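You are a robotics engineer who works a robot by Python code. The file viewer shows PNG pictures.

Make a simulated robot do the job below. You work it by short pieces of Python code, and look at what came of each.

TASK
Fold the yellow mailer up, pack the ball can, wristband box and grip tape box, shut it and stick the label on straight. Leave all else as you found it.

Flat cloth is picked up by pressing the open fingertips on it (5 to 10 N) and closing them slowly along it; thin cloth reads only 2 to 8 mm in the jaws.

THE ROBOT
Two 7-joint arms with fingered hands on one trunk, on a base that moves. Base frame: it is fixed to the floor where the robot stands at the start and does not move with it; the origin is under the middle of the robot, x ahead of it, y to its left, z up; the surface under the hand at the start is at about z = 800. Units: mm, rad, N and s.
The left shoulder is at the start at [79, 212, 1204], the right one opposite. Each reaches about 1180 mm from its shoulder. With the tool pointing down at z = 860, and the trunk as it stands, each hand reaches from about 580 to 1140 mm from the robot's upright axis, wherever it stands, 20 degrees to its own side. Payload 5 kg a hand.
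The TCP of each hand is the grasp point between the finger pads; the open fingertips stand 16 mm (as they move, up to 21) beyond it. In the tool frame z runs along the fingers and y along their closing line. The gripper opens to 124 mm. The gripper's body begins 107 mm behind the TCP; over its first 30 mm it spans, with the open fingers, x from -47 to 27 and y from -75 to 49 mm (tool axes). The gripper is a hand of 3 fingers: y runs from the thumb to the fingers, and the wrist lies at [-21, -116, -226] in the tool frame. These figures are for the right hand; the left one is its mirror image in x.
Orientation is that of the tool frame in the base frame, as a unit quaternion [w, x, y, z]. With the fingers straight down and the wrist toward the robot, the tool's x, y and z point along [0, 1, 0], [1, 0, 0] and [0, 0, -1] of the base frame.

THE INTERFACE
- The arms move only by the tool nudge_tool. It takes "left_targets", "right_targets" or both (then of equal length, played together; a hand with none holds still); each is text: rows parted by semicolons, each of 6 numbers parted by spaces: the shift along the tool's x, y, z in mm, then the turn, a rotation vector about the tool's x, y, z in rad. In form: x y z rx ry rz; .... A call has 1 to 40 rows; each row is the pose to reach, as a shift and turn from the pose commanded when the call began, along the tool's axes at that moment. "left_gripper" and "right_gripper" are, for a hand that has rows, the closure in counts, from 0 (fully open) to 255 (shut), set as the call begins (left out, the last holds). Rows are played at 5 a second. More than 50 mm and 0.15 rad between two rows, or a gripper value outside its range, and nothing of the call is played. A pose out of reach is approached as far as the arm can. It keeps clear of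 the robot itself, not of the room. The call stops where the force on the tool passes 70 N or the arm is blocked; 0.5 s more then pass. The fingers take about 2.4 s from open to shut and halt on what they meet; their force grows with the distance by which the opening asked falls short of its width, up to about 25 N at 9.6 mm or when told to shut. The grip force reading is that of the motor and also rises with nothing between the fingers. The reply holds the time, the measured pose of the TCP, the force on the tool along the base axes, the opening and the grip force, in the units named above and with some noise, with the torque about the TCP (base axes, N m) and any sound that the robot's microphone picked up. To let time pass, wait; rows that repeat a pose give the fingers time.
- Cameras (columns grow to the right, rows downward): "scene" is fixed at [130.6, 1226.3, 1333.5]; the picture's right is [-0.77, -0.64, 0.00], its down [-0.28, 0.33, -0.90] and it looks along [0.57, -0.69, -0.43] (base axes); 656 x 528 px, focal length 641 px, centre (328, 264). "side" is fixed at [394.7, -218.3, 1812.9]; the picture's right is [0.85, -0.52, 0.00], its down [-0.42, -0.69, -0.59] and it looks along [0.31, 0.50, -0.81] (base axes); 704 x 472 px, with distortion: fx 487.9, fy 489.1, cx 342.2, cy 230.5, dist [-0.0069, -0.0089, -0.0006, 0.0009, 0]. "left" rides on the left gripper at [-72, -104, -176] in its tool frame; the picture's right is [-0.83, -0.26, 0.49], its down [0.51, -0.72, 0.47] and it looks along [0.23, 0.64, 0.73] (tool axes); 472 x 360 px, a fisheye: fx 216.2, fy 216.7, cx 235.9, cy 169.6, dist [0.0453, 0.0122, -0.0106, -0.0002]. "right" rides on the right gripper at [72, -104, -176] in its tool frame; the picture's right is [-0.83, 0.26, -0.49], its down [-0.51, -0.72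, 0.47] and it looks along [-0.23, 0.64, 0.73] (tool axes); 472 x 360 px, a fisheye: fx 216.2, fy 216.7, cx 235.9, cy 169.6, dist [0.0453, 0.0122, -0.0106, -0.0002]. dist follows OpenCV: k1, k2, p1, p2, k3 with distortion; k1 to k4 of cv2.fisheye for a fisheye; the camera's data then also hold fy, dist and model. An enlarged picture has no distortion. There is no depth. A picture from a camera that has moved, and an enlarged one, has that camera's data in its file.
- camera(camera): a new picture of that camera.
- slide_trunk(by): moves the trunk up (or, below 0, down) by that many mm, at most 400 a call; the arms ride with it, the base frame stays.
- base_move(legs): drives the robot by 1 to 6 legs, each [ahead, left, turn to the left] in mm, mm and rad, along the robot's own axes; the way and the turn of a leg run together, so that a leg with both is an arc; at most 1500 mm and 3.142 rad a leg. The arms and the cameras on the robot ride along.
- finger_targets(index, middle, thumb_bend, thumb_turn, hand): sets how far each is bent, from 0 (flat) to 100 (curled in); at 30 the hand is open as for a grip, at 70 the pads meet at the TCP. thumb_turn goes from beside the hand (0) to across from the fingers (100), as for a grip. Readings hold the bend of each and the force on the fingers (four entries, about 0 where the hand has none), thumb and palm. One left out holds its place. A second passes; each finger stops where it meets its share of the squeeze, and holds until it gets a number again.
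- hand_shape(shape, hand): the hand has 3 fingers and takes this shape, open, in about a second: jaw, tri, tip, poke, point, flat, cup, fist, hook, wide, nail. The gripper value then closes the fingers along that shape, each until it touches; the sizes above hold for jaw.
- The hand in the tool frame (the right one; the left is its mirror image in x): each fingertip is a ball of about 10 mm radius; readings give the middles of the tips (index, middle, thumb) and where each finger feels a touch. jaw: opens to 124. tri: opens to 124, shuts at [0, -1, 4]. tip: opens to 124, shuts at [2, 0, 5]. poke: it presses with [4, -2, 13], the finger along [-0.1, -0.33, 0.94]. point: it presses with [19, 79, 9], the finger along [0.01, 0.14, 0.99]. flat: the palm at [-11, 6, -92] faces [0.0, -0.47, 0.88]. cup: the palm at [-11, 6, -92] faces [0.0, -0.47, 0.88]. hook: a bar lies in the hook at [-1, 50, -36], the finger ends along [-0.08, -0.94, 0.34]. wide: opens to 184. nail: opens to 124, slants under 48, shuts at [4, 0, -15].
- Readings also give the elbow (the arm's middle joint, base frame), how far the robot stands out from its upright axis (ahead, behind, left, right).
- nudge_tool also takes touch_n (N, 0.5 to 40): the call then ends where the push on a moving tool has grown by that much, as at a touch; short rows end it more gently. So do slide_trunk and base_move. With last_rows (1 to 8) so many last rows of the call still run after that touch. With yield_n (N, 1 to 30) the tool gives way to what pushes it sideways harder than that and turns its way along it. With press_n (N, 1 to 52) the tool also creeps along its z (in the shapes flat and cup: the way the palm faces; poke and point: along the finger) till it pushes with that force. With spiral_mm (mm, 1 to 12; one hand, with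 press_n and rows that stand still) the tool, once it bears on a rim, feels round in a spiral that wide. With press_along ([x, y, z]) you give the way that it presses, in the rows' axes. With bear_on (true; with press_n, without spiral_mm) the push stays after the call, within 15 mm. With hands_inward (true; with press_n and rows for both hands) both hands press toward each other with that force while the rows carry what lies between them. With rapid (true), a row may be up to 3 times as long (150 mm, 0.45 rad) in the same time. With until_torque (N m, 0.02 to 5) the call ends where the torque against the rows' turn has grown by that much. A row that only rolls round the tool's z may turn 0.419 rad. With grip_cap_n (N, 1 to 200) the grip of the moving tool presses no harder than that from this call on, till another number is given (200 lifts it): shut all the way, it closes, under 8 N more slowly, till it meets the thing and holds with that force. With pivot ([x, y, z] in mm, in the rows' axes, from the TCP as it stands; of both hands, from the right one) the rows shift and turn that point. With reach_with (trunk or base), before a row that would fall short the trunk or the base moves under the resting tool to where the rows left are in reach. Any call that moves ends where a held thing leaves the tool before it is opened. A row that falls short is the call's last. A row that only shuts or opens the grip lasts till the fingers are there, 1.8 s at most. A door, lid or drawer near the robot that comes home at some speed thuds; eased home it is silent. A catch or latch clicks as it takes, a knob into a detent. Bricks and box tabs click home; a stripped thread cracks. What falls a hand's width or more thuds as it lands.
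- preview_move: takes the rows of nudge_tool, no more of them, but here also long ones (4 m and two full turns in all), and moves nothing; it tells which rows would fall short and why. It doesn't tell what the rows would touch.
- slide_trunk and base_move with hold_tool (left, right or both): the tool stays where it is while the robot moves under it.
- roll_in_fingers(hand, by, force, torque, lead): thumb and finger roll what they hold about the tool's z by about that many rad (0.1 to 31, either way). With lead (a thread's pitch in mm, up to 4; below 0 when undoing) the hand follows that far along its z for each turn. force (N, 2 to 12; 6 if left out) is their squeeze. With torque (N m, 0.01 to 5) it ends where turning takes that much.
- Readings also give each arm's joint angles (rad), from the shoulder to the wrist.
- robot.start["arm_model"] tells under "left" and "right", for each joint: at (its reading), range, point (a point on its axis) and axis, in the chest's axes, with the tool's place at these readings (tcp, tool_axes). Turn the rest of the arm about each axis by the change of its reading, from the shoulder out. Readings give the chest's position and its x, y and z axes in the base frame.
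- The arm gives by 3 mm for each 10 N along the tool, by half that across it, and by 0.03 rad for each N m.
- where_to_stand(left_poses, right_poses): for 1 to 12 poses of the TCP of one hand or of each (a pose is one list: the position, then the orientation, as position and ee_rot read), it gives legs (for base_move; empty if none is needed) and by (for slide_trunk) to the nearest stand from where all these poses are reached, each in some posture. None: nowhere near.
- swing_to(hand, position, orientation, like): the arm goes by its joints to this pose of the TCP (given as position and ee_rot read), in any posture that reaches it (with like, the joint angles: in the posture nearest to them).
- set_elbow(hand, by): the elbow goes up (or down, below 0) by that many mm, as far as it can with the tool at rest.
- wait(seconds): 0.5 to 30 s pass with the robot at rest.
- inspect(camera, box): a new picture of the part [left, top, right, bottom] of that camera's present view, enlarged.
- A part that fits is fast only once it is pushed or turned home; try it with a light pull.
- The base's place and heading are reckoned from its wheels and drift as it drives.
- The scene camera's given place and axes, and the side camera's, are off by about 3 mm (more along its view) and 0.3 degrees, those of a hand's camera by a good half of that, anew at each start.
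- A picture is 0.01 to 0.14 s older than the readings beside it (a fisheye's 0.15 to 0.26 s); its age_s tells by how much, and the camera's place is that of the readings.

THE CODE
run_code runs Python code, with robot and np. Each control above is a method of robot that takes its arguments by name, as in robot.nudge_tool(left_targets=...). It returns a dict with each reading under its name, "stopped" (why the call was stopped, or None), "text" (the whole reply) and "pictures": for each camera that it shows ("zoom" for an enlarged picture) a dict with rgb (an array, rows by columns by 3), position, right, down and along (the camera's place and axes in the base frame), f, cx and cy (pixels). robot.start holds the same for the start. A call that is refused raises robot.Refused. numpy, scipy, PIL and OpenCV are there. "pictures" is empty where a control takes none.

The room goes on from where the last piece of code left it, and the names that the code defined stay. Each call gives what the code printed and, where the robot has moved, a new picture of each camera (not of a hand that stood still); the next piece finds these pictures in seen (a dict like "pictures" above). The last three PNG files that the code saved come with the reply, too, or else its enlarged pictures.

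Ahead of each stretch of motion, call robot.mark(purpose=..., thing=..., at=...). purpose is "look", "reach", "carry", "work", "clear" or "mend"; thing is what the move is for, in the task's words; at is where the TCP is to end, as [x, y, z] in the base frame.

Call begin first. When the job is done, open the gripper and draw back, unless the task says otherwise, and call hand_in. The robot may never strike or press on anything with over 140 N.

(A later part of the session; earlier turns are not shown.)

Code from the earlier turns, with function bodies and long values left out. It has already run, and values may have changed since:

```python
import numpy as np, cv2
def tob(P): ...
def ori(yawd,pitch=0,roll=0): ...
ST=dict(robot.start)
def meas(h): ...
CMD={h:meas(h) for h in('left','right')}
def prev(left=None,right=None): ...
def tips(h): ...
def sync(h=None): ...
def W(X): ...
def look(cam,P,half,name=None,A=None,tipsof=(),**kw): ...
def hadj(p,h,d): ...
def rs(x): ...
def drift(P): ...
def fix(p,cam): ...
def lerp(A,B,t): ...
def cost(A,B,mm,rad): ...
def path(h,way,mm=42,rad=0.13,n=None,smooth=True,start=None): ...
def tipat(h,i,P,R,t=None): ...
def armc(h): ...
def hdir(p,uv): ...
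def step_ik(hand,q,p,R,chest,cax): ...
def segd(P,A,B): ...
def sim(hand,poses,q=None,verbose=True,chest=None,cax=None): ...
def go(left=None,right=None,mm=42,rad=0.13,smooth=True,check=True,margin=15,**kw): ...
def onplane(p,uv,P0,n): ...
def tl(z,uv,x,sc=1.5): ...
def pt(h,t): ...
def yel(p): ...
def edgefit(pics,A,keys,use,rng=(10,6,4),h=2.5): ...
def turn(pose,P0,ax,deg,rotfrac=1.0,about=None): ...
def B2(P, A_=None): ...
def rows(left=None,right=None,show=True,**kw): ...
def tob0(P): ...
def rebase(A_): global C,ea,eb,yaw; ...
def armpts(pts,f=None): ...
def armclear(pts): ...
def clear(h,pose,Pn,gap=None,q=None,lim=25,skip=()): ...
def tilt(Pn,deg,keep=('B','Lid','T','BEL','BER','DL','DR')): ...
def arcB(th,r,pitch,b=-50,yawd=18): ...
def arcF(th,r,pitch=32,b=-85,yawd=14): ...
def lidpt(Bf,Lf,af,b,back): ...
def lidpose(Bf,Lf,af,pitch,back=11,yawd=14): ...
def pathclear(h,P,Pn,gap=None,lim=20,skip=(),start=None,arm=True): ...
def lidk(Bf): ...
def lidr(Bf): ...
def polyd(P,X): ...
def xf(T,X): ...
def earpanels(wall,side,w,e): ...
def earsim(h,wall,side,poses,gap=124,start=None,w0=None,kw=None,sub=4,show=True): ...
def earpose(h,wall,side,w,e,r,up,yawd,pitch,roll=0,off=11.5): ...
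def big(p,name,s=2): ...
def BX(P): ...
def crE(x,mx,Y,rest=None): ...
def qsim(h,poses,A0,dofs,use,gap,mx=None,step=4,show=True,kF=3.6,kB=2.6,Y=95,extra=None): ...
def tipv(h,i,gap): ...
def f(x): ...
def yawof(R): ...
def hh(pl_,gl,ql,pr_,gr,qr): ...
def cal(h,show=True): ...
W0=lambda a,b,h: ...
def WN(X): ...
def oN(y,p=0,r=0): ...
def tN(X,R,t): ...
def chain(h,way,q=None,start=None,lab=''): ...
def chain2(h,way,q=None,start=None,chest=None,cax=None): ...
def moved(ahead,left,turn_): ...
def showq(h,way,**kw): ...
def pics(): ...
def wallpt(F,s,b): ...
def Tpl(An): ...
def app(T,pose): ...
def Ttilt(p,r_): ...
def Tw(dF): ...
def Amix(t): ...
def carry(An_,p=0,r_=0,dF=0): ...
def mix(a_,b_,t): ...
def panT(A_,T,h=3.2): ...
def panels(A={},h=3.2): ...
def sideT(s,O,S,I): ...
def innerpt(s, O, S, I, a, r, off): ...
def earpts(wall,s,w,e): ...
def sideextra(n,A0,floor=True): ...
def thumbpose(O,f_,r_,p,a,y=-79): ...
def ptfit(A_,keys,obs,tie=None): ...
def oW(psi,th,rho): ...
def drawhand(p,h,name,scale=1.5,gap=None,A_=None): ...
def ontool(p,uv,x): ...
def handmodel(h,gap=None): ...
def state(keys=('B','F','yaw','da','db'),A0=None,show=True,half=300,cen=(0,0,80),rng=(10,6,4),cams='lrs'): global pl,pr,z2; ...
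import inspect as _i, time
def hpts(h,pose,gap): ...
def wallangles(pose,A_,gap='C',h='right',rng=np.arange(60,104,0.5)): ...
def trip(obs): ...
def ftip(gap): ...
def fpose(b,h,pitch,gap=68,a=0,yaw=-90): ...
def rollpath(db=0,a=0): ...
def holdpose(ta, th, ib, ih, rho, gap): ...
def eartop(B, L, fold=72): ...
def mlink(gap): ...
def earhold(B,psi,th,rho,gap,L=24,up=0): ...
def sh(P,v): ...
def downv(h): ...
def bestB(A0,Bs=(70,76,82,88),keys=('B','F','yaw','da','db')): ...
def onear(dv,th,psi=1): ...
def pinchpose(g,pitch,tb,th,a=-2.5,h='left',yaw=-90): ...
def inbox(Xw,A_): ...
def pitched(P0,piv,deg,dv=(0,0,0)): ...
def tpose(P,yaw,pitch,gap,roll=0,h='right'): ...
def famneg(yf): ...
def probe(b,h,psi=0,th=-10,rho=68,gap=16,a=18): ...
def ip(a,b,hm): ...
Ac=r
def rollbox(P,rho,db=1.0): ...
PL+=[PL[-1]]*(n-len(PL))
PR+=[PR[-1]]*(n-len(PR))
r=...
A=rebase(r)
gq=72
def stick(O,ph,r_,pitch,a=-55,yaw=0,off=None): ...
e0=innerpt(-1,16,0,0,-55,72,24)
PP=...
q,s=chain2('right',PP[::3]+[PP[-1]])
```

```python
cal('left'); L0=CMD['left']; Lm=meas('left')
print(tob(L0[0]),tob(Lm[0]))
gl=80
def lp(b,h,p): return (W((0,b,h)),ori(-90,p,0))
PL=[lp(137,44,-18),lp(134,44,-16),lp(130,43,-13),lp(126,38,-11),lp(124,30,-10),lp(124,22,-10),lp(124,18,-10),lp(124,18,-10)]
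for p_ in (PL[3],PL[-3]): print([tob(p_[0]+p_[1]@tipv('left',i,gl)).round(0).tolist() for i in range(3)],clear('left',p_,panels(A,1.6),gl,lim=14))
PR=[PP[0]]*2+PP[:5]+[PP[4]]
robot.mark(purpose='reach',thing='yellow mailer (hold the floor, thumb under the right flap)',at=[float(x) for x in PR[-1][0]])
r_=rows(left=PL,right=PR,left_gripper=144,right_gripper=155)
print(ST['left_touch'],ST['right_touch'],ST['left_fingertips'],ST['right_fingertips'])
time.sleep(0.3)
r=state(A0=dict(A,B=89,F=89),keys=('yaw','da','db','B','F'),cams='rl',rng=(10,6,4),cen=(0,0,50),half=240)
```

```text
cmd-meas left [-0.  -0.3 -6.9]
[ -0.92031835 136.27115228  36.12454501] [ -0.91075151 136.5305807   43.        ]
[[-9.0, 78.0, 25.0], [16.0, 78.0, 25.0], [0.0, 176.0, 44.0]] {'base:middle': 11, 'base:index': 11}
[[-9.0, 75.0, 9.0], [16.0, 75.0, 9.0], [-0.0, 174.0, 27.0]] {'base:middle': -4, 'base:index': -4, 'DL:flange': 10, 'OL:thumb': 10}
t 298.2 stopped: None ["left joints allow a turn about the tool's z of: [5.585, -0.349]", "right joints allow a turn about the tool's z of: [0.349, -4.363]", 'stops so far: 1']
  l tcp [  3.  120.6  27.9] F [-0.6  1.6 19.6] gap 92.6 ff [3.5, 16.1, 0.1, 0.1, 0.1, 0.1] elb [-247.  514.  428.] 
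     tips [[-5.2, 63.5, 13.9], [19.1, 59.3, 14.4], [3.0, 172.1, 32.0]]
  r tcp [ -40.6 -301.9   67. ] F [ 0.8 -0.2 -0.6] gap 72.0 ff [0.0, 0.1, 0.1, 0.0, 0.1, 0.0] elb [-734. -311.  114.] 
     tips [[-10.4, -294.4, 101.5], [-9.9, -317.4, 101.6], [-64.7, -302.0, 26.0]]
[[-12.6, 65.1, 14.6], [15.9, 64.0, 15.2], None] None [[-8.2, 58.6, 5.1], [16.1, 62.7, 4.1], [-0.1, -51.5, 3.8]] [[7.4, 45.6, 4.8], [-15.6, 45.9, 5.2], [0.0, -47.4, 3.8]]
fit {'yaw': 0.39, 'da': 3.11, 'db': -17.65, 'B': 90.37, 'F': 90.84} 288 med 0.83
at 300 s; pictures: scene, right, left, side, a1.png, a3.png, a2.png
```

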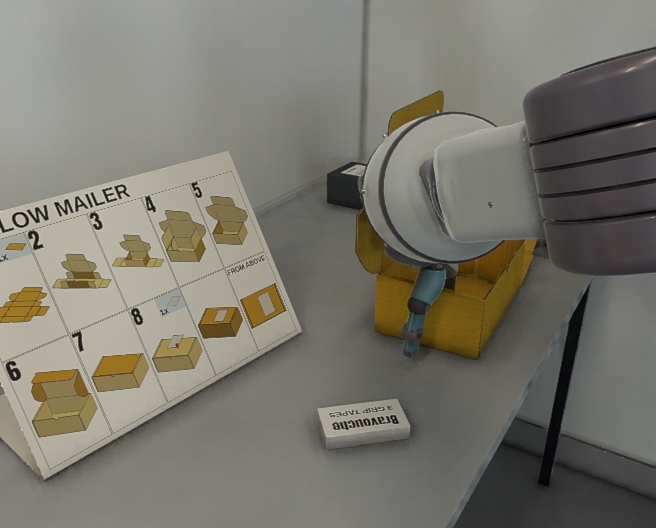

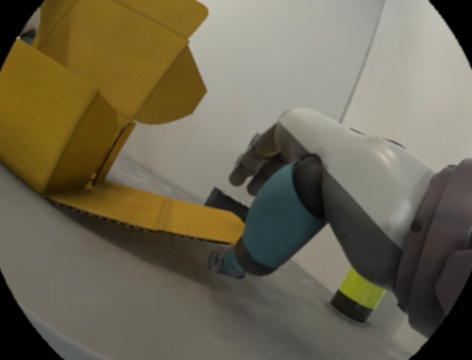

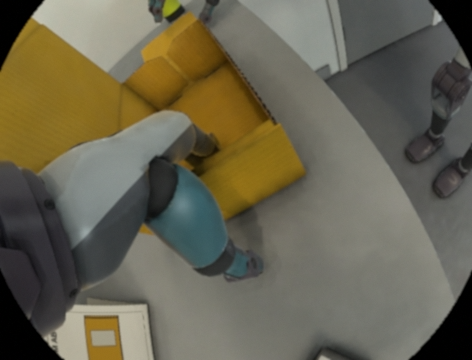

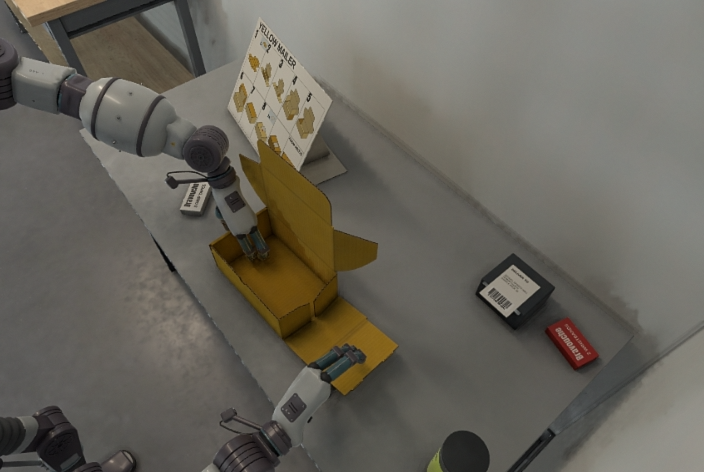

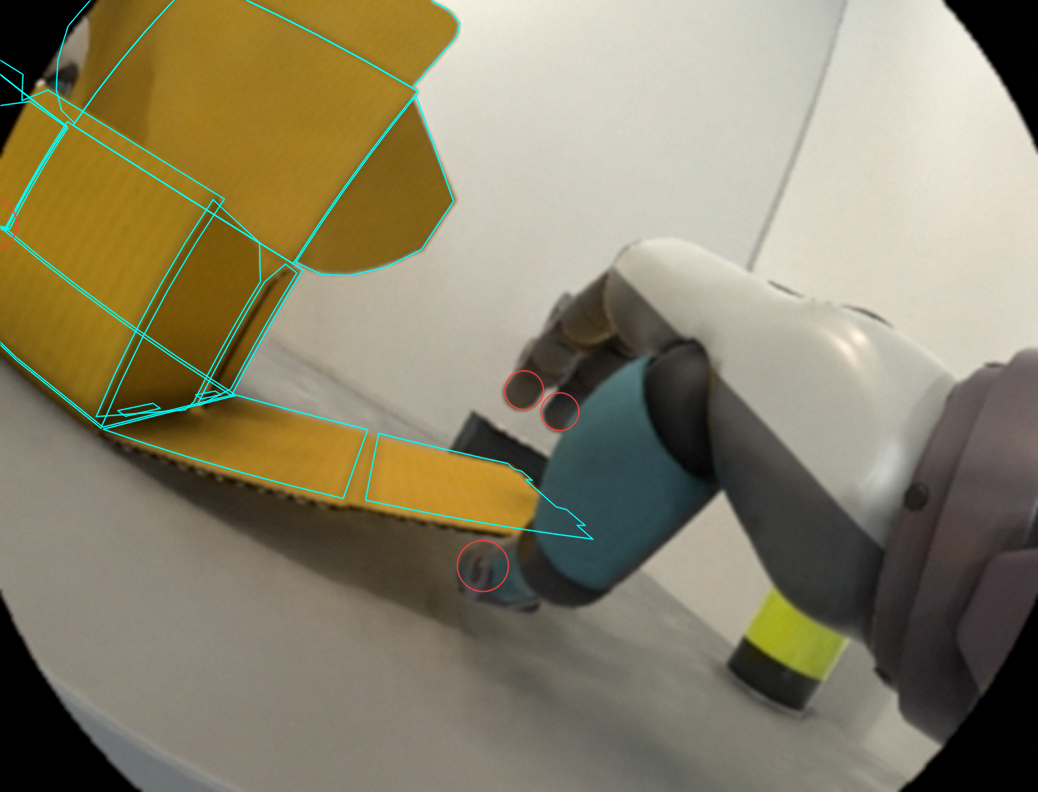

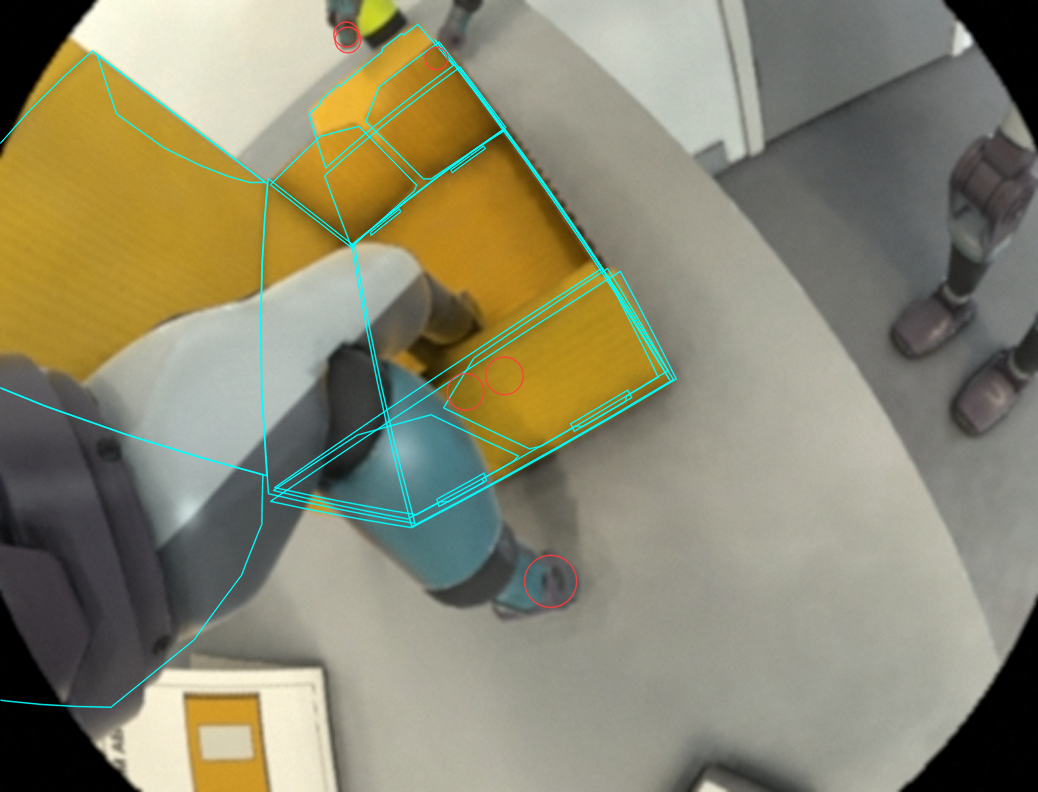

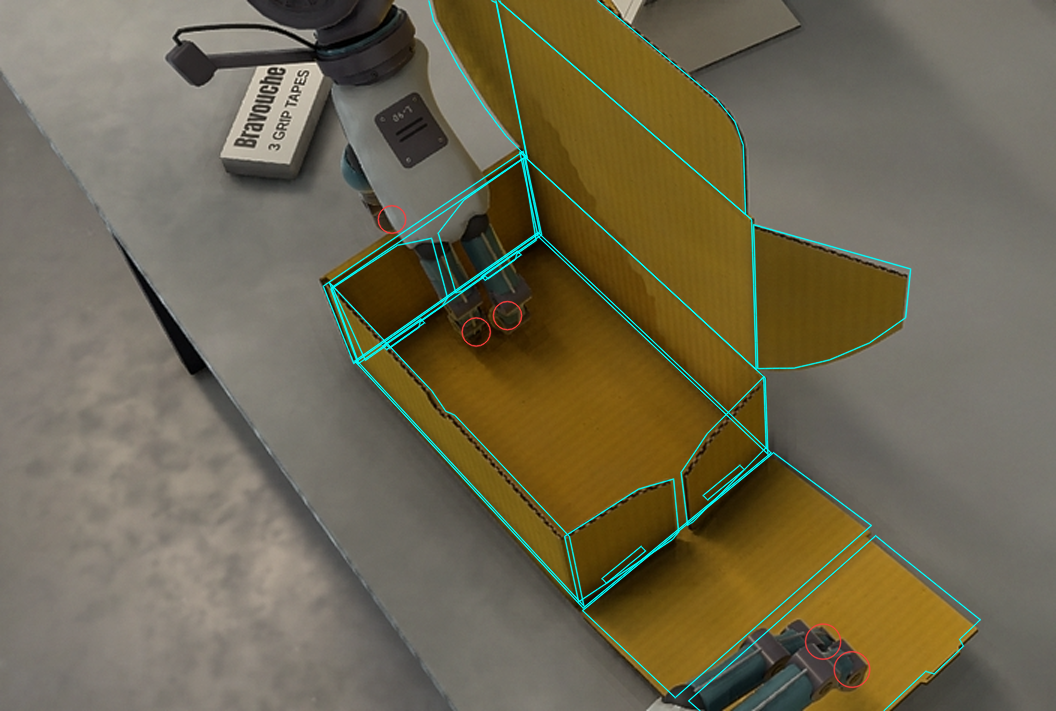

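```python
A=rebase(r); A.update(OR=16,SR=0,IR=0,BER=84,FER=84)
PP=[tpose((-58,-299,25),0,55,gq)]
for O,ph,r_,p in ((19,1,71,55),(24,3,71,55),(31,5,70,54),(40,6,69,53),(50,7,68,52),(60,8,67,50),(69,8,66,48),(77,8,65,47),(83,8,64.5,46),(87,8,64,45),(87,8,64,45)):
    PP.append(stick(O,ph,r_,p))
robot.mark(purpose='work',thing='yellow mailer (raise the right side wall)',at=[float(x) for x in PP[-1][0]])
r_=rows(right=PP)
print(ST['left_touch'],ST['right_touch'],ST['right_fingertips'])
time.sleep(0.3)
r=state(A0=dict(A,OR=87,SR=4,IR=4,BER=89,FER=89),keys=('yaw','da','db','B','F'),cams='rl',rng=(10,6,4),cen=(0,-60,90),half=200)
```

```text
t 303.7 stopped: None ["right joints allow a turn about the tool's z of: [2.618, -5.061]", 'stops so far: 1']
  l tcp [ -0.7 139.8  27.7] F [-0.4 -0.2 18.7] gap 88.6 ff [0.0, 18.3, 0.0, 0.0, 0.0, 0.0] elb [-246.  533.  428.] 
     tips [[-8.6, 90.9, 14.8], [13.3, 79.1, 13.8], [-0.2, 191.3, 31.8]]
  r tcp [ -26.4 -138.3  205.7] F [-0.1 -0.9  0.9] gap 71.9 ff [0.0, 0.0, 0.0, 0.0, 0.6, 0.0] elb [-658. -203.   80.] 
     tips [[9.3, -130.8, 234.5], [9.9, -153.8, 234.4], [-57.3, -138.3, 169.6]]
[None, [15.8, 63.8, 14.8], None] [None, None, [12.6, -53.0, -17.6]] [[7.4, 45.6, 4.8], [-15.6, 45.9, 5.2], [0.0, -47.4, 3.8]]
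fit {'yaw': -0.49, 'da': -2.21, 'db': 1.29, 'B': 85.9, 'F': 91.58} 312 med 0.71
at 305 s; pictures: scene, right, side, a1.png, a3.png, a2.png
```

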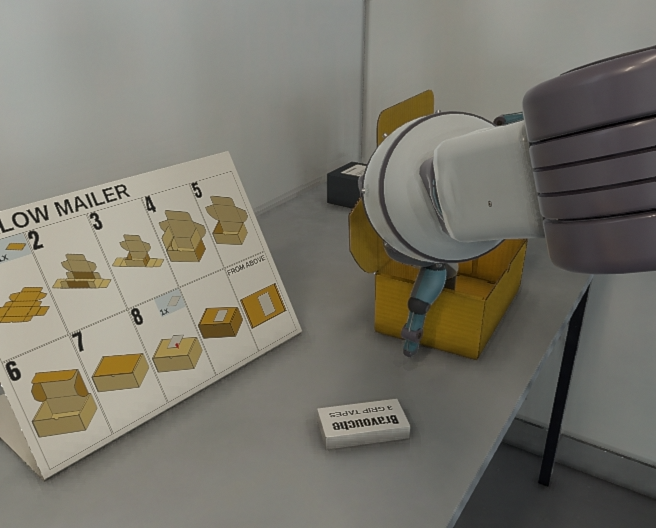

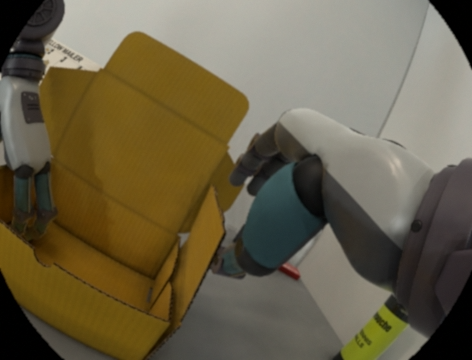

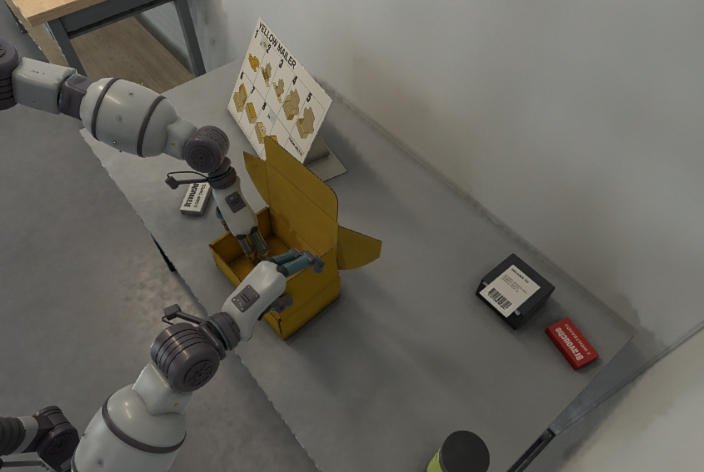

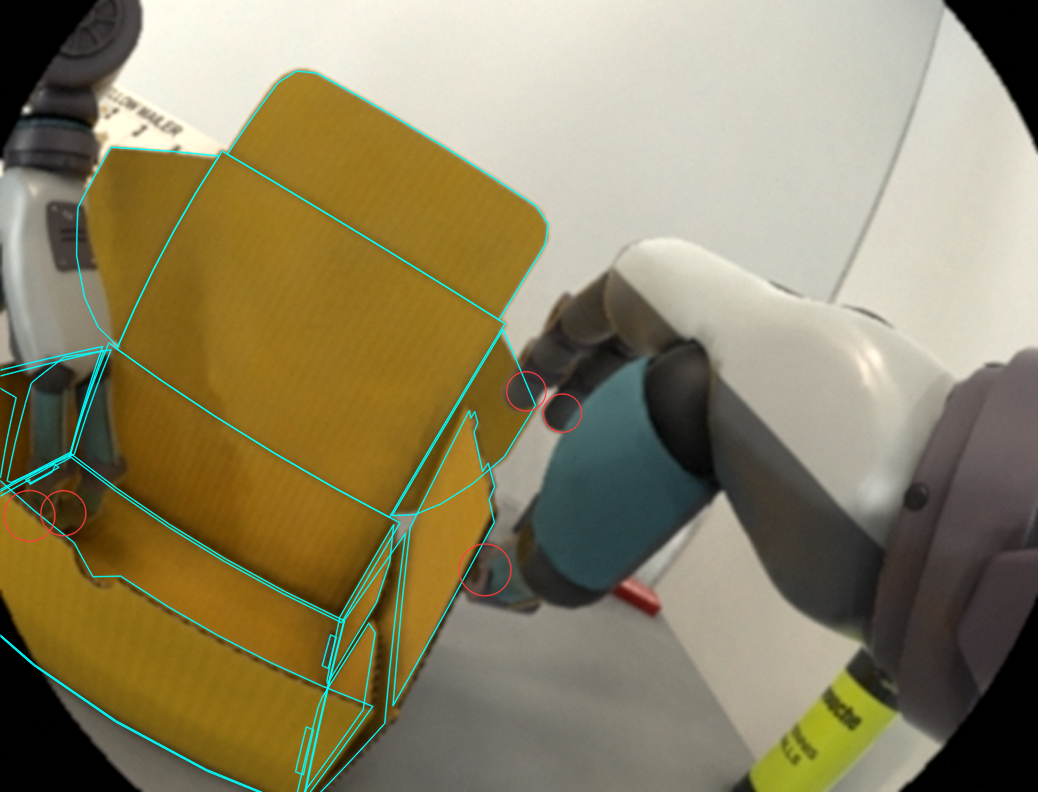

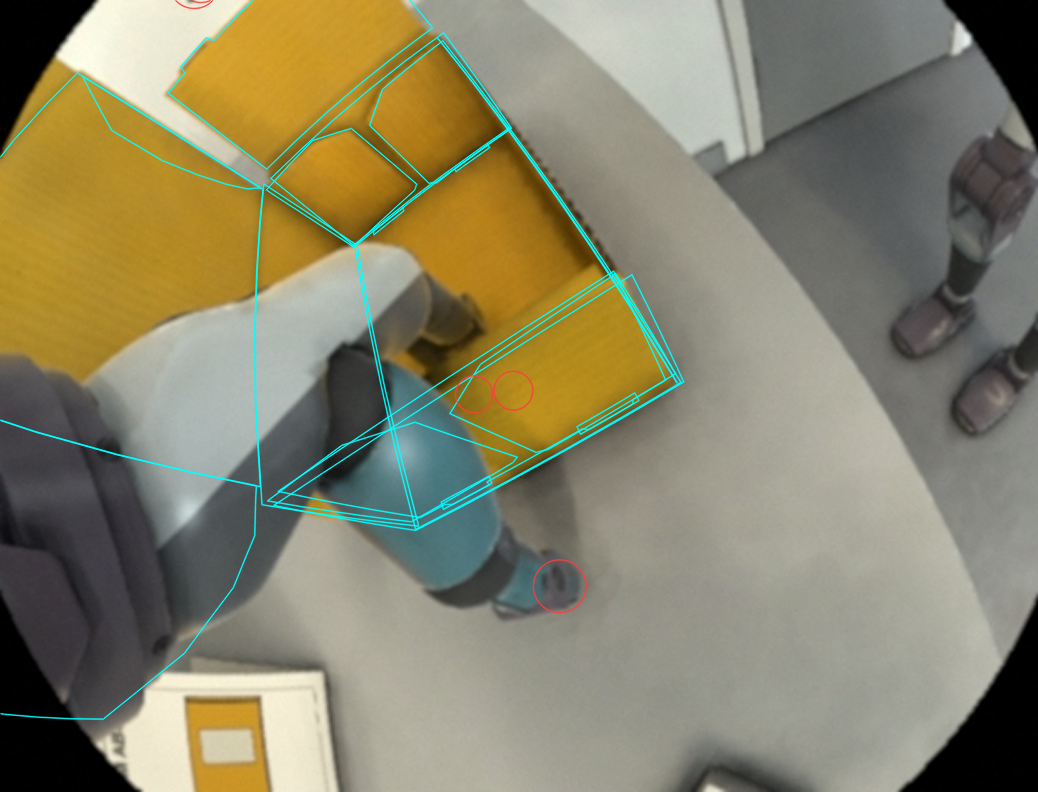

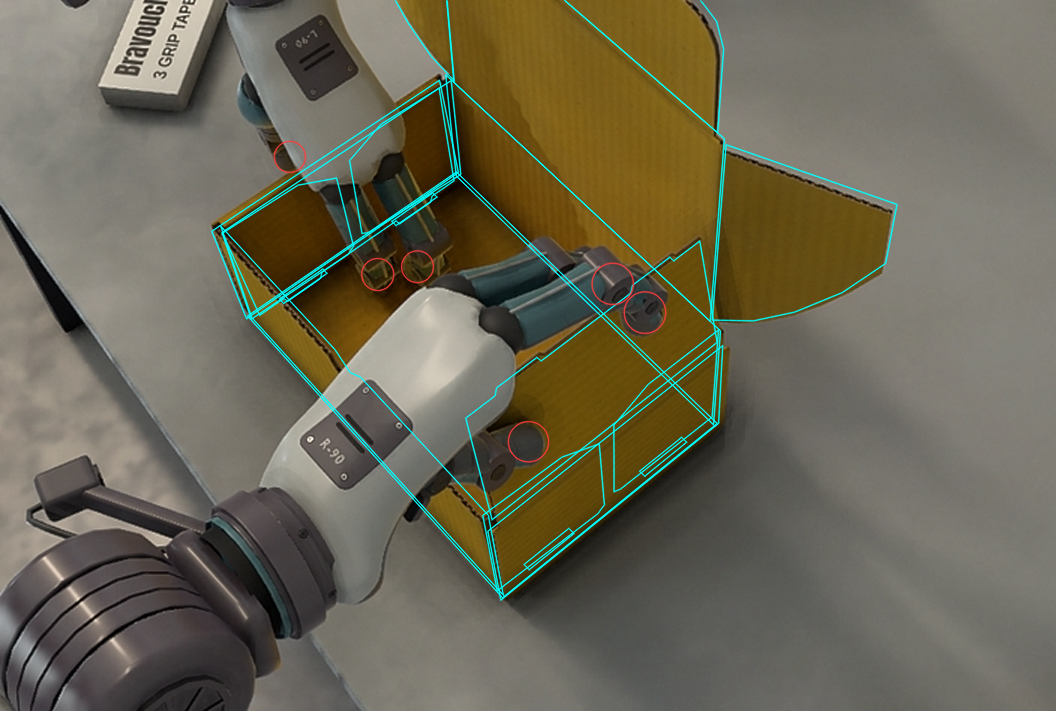

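```python
import inspect
A=dict(r)
r0=state(keys=('B','F','yaw','da','db'),A0=A,cams='rl'); print(r0)
```

```text
fit {'B': 85.86, 'F': 91.6, 'yaw': -0.54, 'da': -2.58, 'db': 1.29} 312 med 0.8
{'yaw': -0.54, 'da': -2.58, 'db': 1.29, 'B': 85.86, 'Lid': -0.5, 'F': 91.6, 'DR': -43, 'BER': 89, 'T': 0, 'DL': 0, 'FER': 89, 'BEL': 90, 'FEL': 90, 'OL': 90, 'SL': 90, 'IL': 90, 'tilt': 0, 'OR': 87, 'SR': 4, 'IR': 4}
at 308 s; pictures: a1.png, a3.png, a2.png
```

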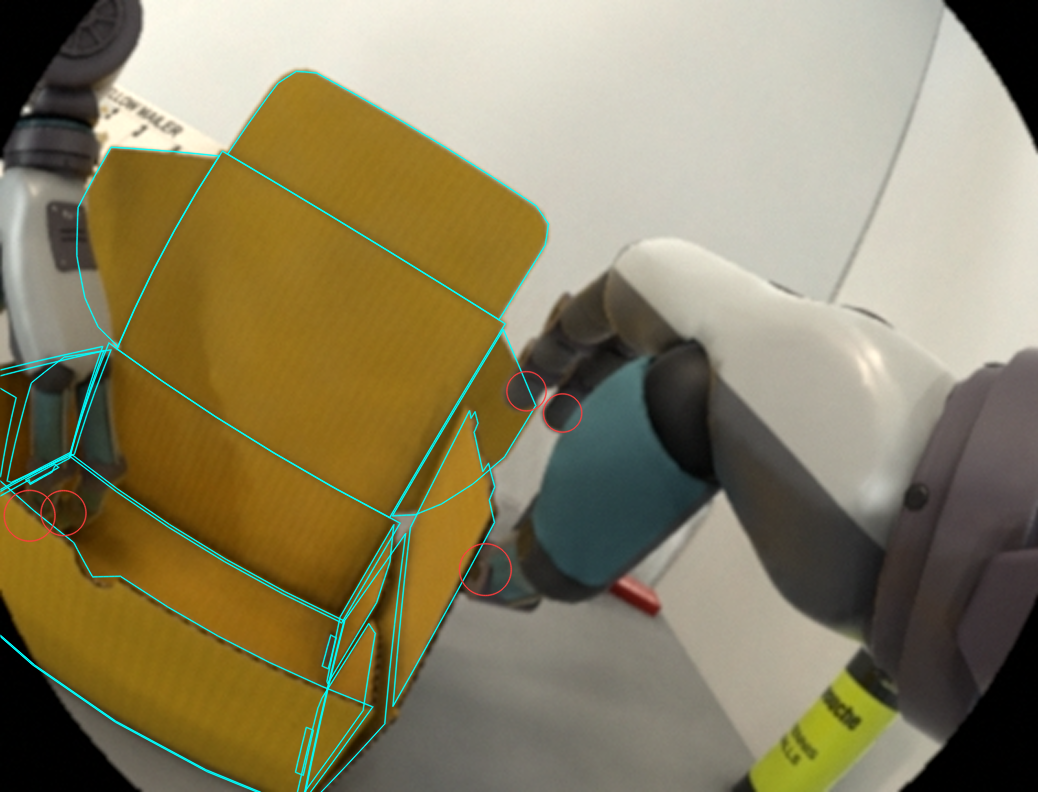

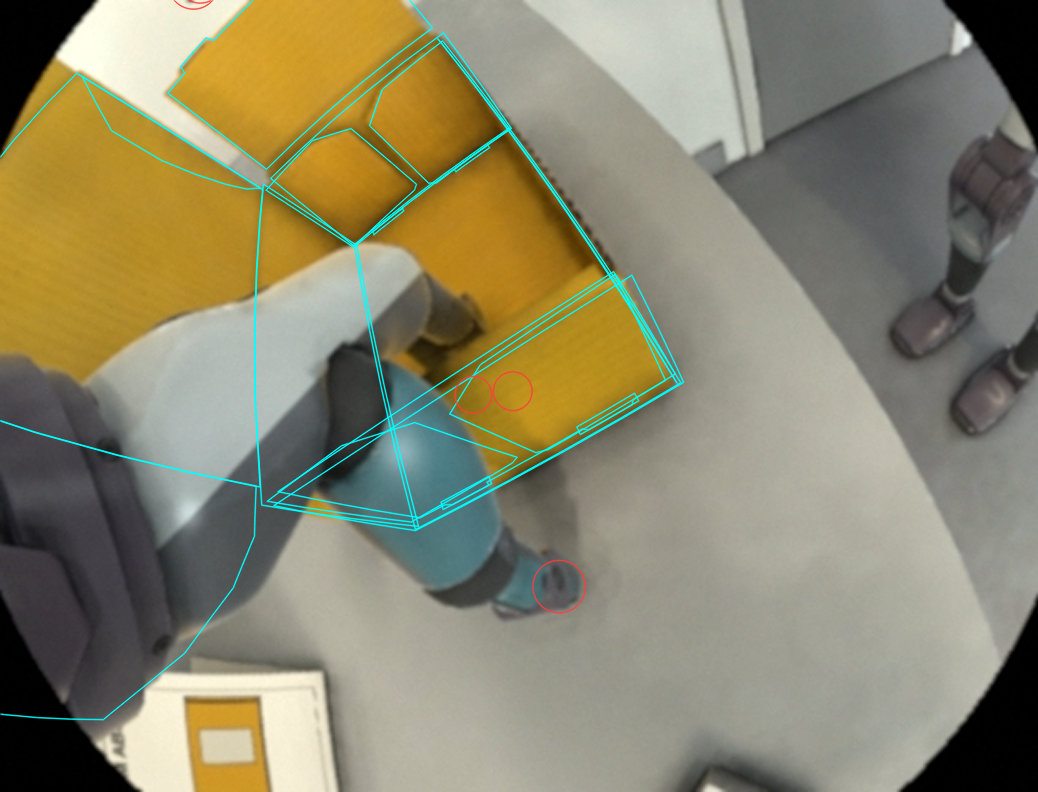

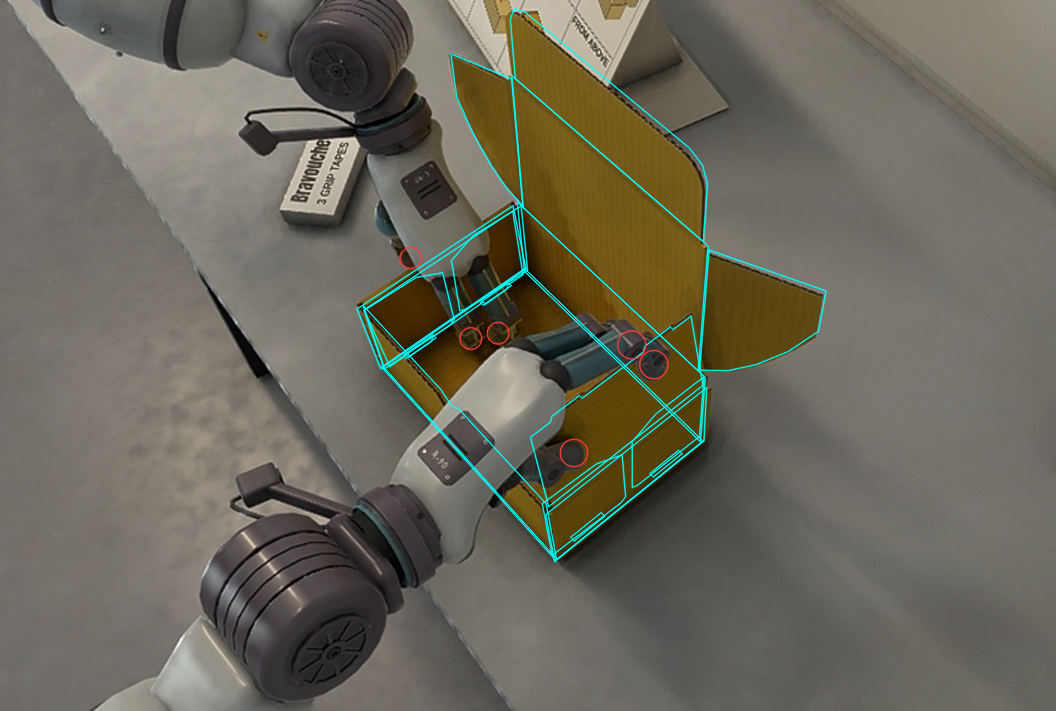

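```python
A=rebase(r0); print(A)
def AR(O,ph): return {**A,'OR':O,'SR':min(90,ph*0.55),'IR':ph-min(90,ph*0.55)}
gq
W_=[(88,20,64,42,-53,-5,None),(90,35,63,40,-49,-10,15),(90,50,62,35,-45,-18,13),(90,70,60,20,-37,-45,13),(90,90,58,0,-31,-75,12.5),(90,114,56,-20,-28,-90,12.5)]
way=[]
for O,ph,r_,pt,a,yw,off in W_:
    P=stick(O,ph,r_,pt,a,yw,off); way.append(P)
    tp=[tob(P[0]+P[1]@tipv('right',i,gq)).round(0) for i in range(3)]
    print(ph,tob(P[0]).round(0),tp,clear('right',P,panels(AR(O,ph)),gq,lim=15), hh(CMD['left'],80,ST['left_joint angles'],P,gq,None))
print(chain2('right',way)); print(prev(right=path('right',way))['text'][:300])
print([tob(t).round(0) for t in tips('right')])
```

```text
{'yaw': 0.0, 'da': 0.0, 'db': 0.0, 'B': 85.86, 'Lid': -0.5, 'F': 91.6, 'DR': -43, 'BER': 89, 'T': 0, 'DL': 0, 'FER': 89, 'BEL': 90, 'FEL': 90, 'OL': 90, 'SL': 90, 'IL': 90, 'tilt': 0, 'OR': 87, 'SR': 4, 'IR': 4}
20 [ -22. -127.  204.] [array([  16., -121.,  232.]), array([  14., -146.,  232.]), array([ -53., -124.,  171.])] {'IR:thumb': 2} (197, 'palmA', 'thumb')
35 [ -17. -108.  198.] [array([  22., -105.,  224.]), array([  18., -130.,  224.]), array([ -49., -102.,  165.])] {'IR:thumb': 5} (174, 'palmA', 'thumb')
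50 [-11. -97. 184.] [array([  29., -100.,  207.]), array([  22., -124.,  207.]), array([-45., -86., 155.])] {'IR:thumb': 3} (153, 'palmA', 'thumb')
70 [  -7. -101.  156.] [array([  30., -126.,  168.]), array([  13., -144.,  168.]), array([-37., -72., 137.])] {'IR:thumb': 3} (99, 'arm', 'cam')
90 [ -19. -109.  119.] [array([   2., -151.,  115.]), array([ -23., -157.,  115.]), array([-31., -64., 115.])] {'IR:thumb': 3} (122, 'middle', 'thumb')
114 [ -28. -110.   78.] [array([ -19., -152.,   58.]), array([ -44., -152.,   58.]), array([-28., -65.,  90.])] {'OR:middle': 13, 'OR:index': 13, 'IR:thumb': 2} (115, 'middle', 'thumb')
(array([ 0.69241095, -0.37143   ,  0.37071508,  1.80233498, -0.83449206,
       -1.91429728,  1.03186464]), '(-639,-149,67|w427 c382 t223 e0 j4 2.3) (-629,-89,65|w473 c410 t219 e0 j4 2.3) (-609,-16,74|w473 c424 t215 e0 j4 2.2) (-535,74,111|w473 c446 t201 e0 j4 2.0) (-454,75,140|w473 c446 t183 e0 j4 1.9) (-426,70,151|w473 c383 t173 e1 j4 1.8)')
every row is in reach
right fingertips at the last pose, as now bent (base frame): [[573.0, 227.0, 857.0], [549.0, 222.0, 857.0], [548.0, 310.0, 890.0]]
[array([  13., -132.,  234.]), array([  14., -155.,  234.]), array([ -53., -140.,  170.])]
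at 310 s; pictures: scene, side
```

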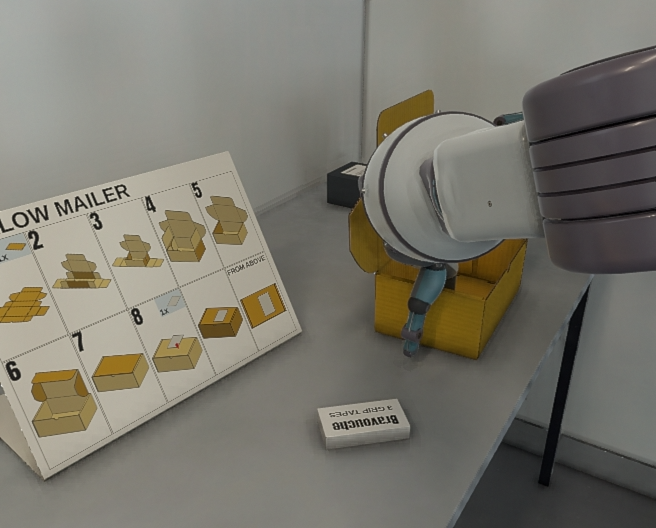

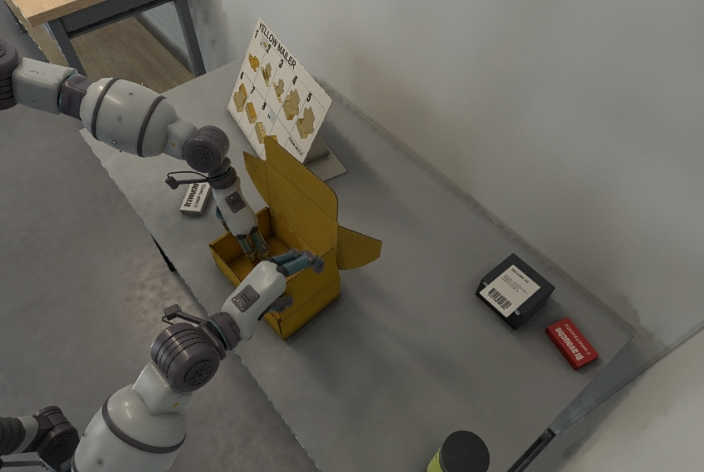

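```python
robot.mark(purpose='work',thing='right side wall of the yellow mailer: roll the inner panel over',at=[float(v) for v in way[3][0]])
go(right=way[:4],mm=22,rad=0.10)
import time; time.sleep(0.3)
r1=state(keys=('B','F','yaw','da','db'),A0=AR(90,70),cams='rl')
```

```text
t 313.5 stopped: None ["right joints allow a turn about the tool's z of: [1.396, -5.236]", 'stops so far: 1']
  l tcp [  0.5 138.5  27.5] F [ 0.3 -0.8 16.5] gap 88.0 ff [0.0, 17.6, 0.0, 0.0, 0.1, 0.0] elb [-249.  530.  428.] 
     tips [[-7.0, 89.5, 14.6], [16.6, 77.8, 13.2], [0.5, 189.9, 31.6]]
  r tcp [  -9.5 -104.2  155.1] F [ 1.4 -1.1  1.5] gap 72.2 ff [0.0, 0.1, 0.0, 0.0, 1.9, 0.1] elb [-497. -151.   92.] 
     tips [[27.3, -130.4, 166.2], [11.3, -147.0, 165.8], [-39.2, -73.6, 134.7]]
fit {'B': 86.4, 'F': 91.74, 'yaw': 0.25, 'da': 0.48, 'db': -1.19} 395 med 0.75
at 315 s; pictures: scene, right, side, a1.png, a3.png, a2.png
```

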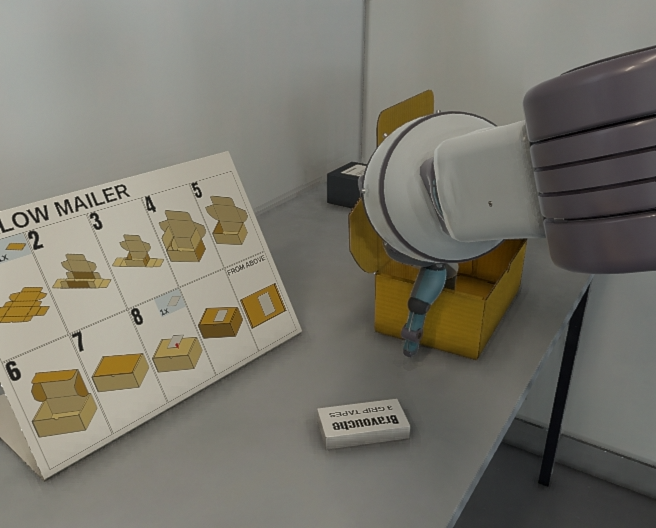

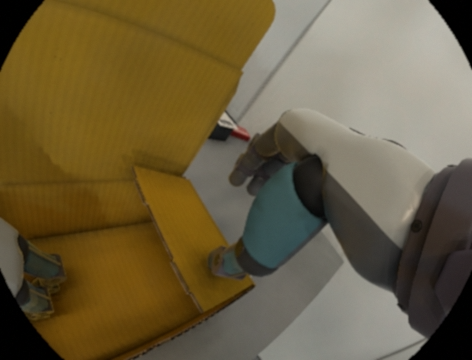

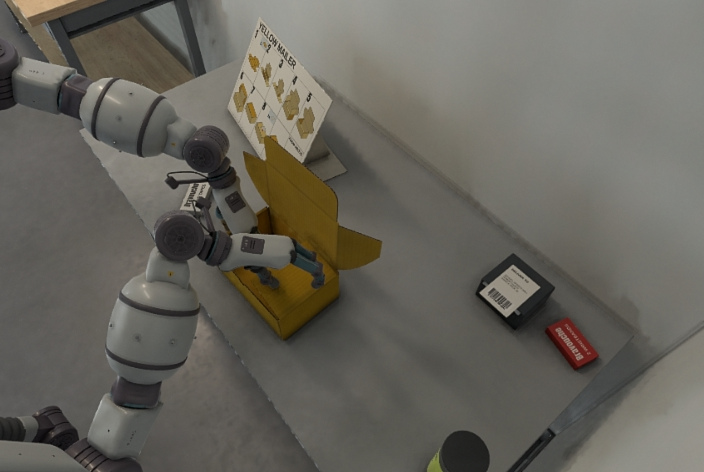

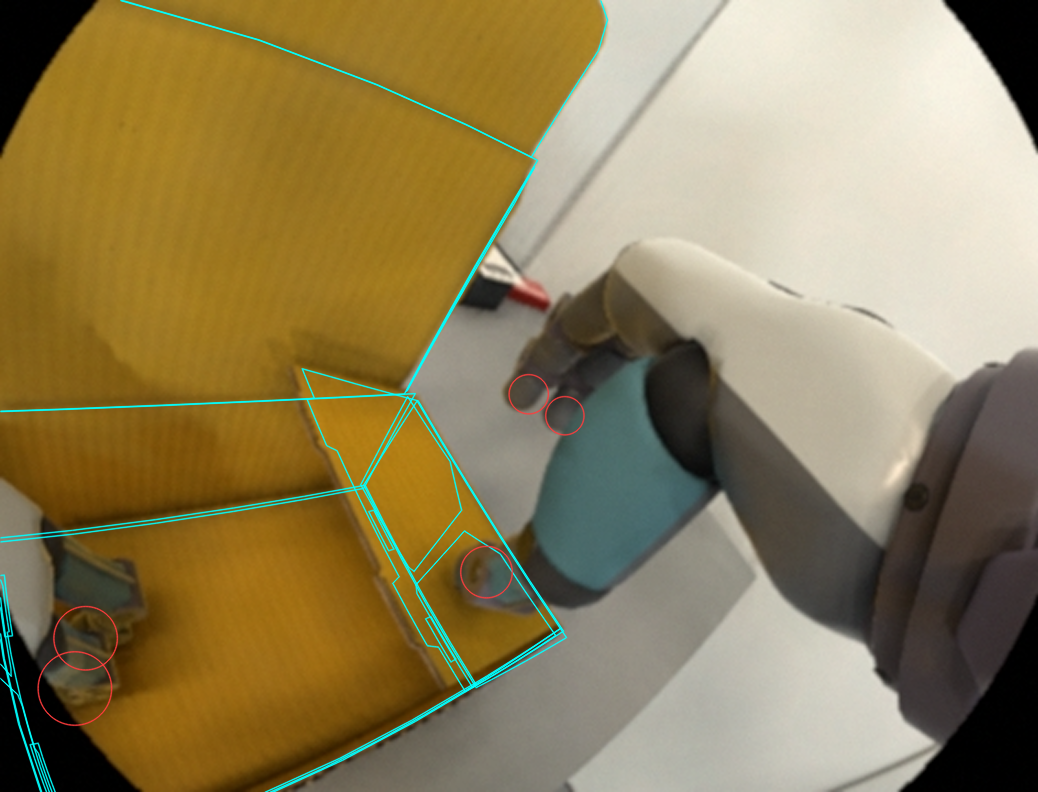

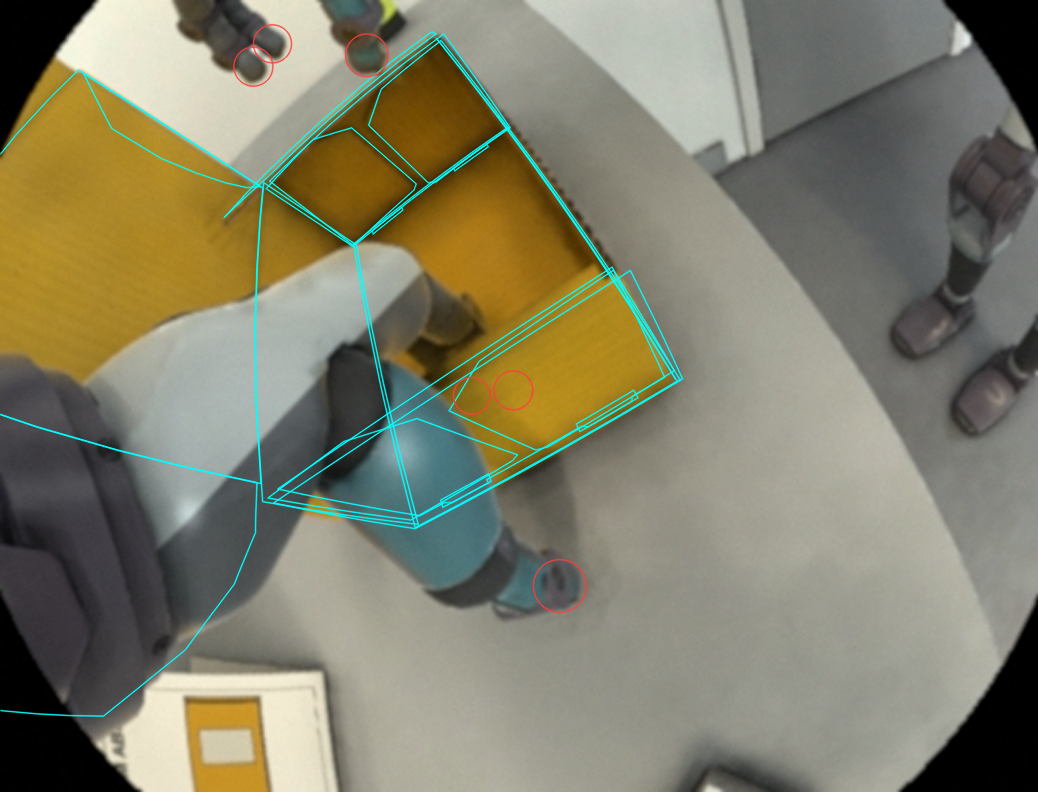

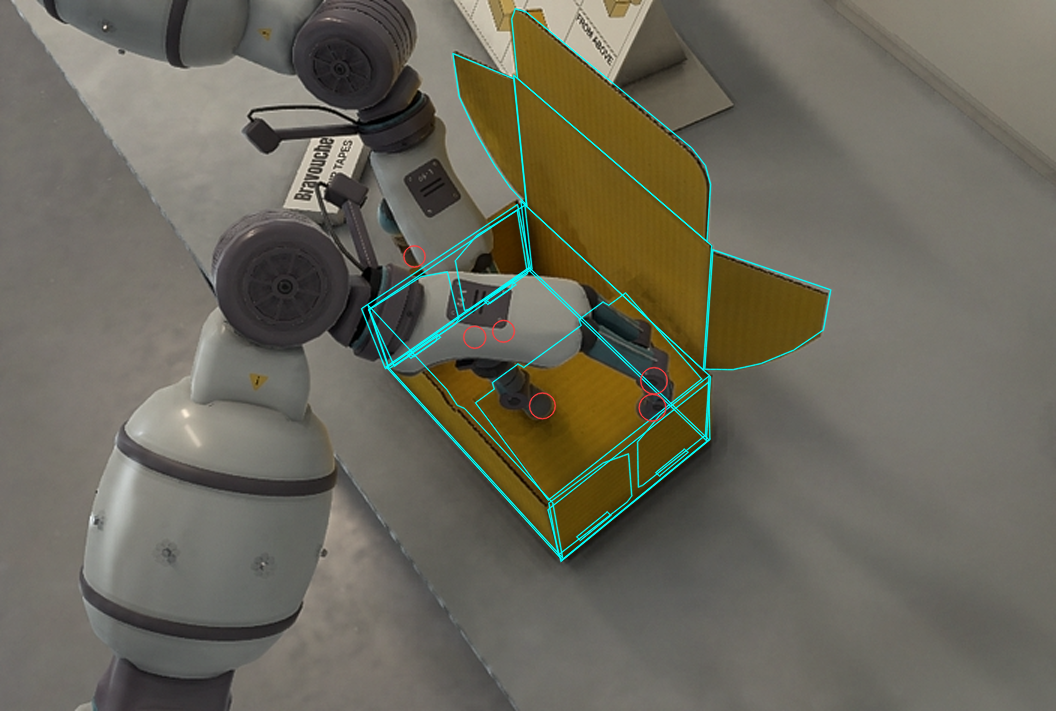

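```python
W2=[(90,90,58,0,-31,-75,12.5),(90,103,57,-12,-29,-85,12.5)]
way2=[stick(O,ph,r_,pt,a,yw,off) for O,ph,r_,pt,a,yw,off in W2]
robot.mark(purpose='work',thing='right side wall of the yellow mailer: roll the inner panel over',at=[float(v) for v in way2[-1][0]])
go(right=way2,mm=16,rad=0.09,touch_n=8)
time.sleep(0.3)
r1=state(keys=('B','F','yaw','da','db'),A0=AR(90,103),cams='rl')
```

```text
t 318.8 stopped: None ["right joints allow a turn about the tool's z of: [0.349, -5.236]", 'stops so far: 1']
  l tcp [  0.7 138.8  27.6] F [ 0.2 -1.4 17.1] gap 88.1 ff [0.0, 17.4, 0.0, 0.0, 0.0, 0.0] elb [-249.  530.  428.] 
     tips [[-6.8, 89.9, 14.7], [15.8, 78.6, 12.7], [0.6, 190.3, 31.7]]
  r tcp [ -23.3 -108.1   96.3] F [1.2 1.3 1.2] gap 72.2 ff [0.0, 0.0, 0.0, 0.0, 1.7, 0.1] elb [-433.    0.  124.] 
     tips [[-12.4, -150.9, 81.9], [-35.3, -153.0, 81.4], [-26.9, -61.2, 104.2]]
fit {'B': 85.47, 'F': 92.06, 'yaw': 0.27, 'da': -0.03, 'db': -3.62} 269 med 0.75
at 320 s; pictures: scene, right, side, a1.png, a3.png, a2.png
```

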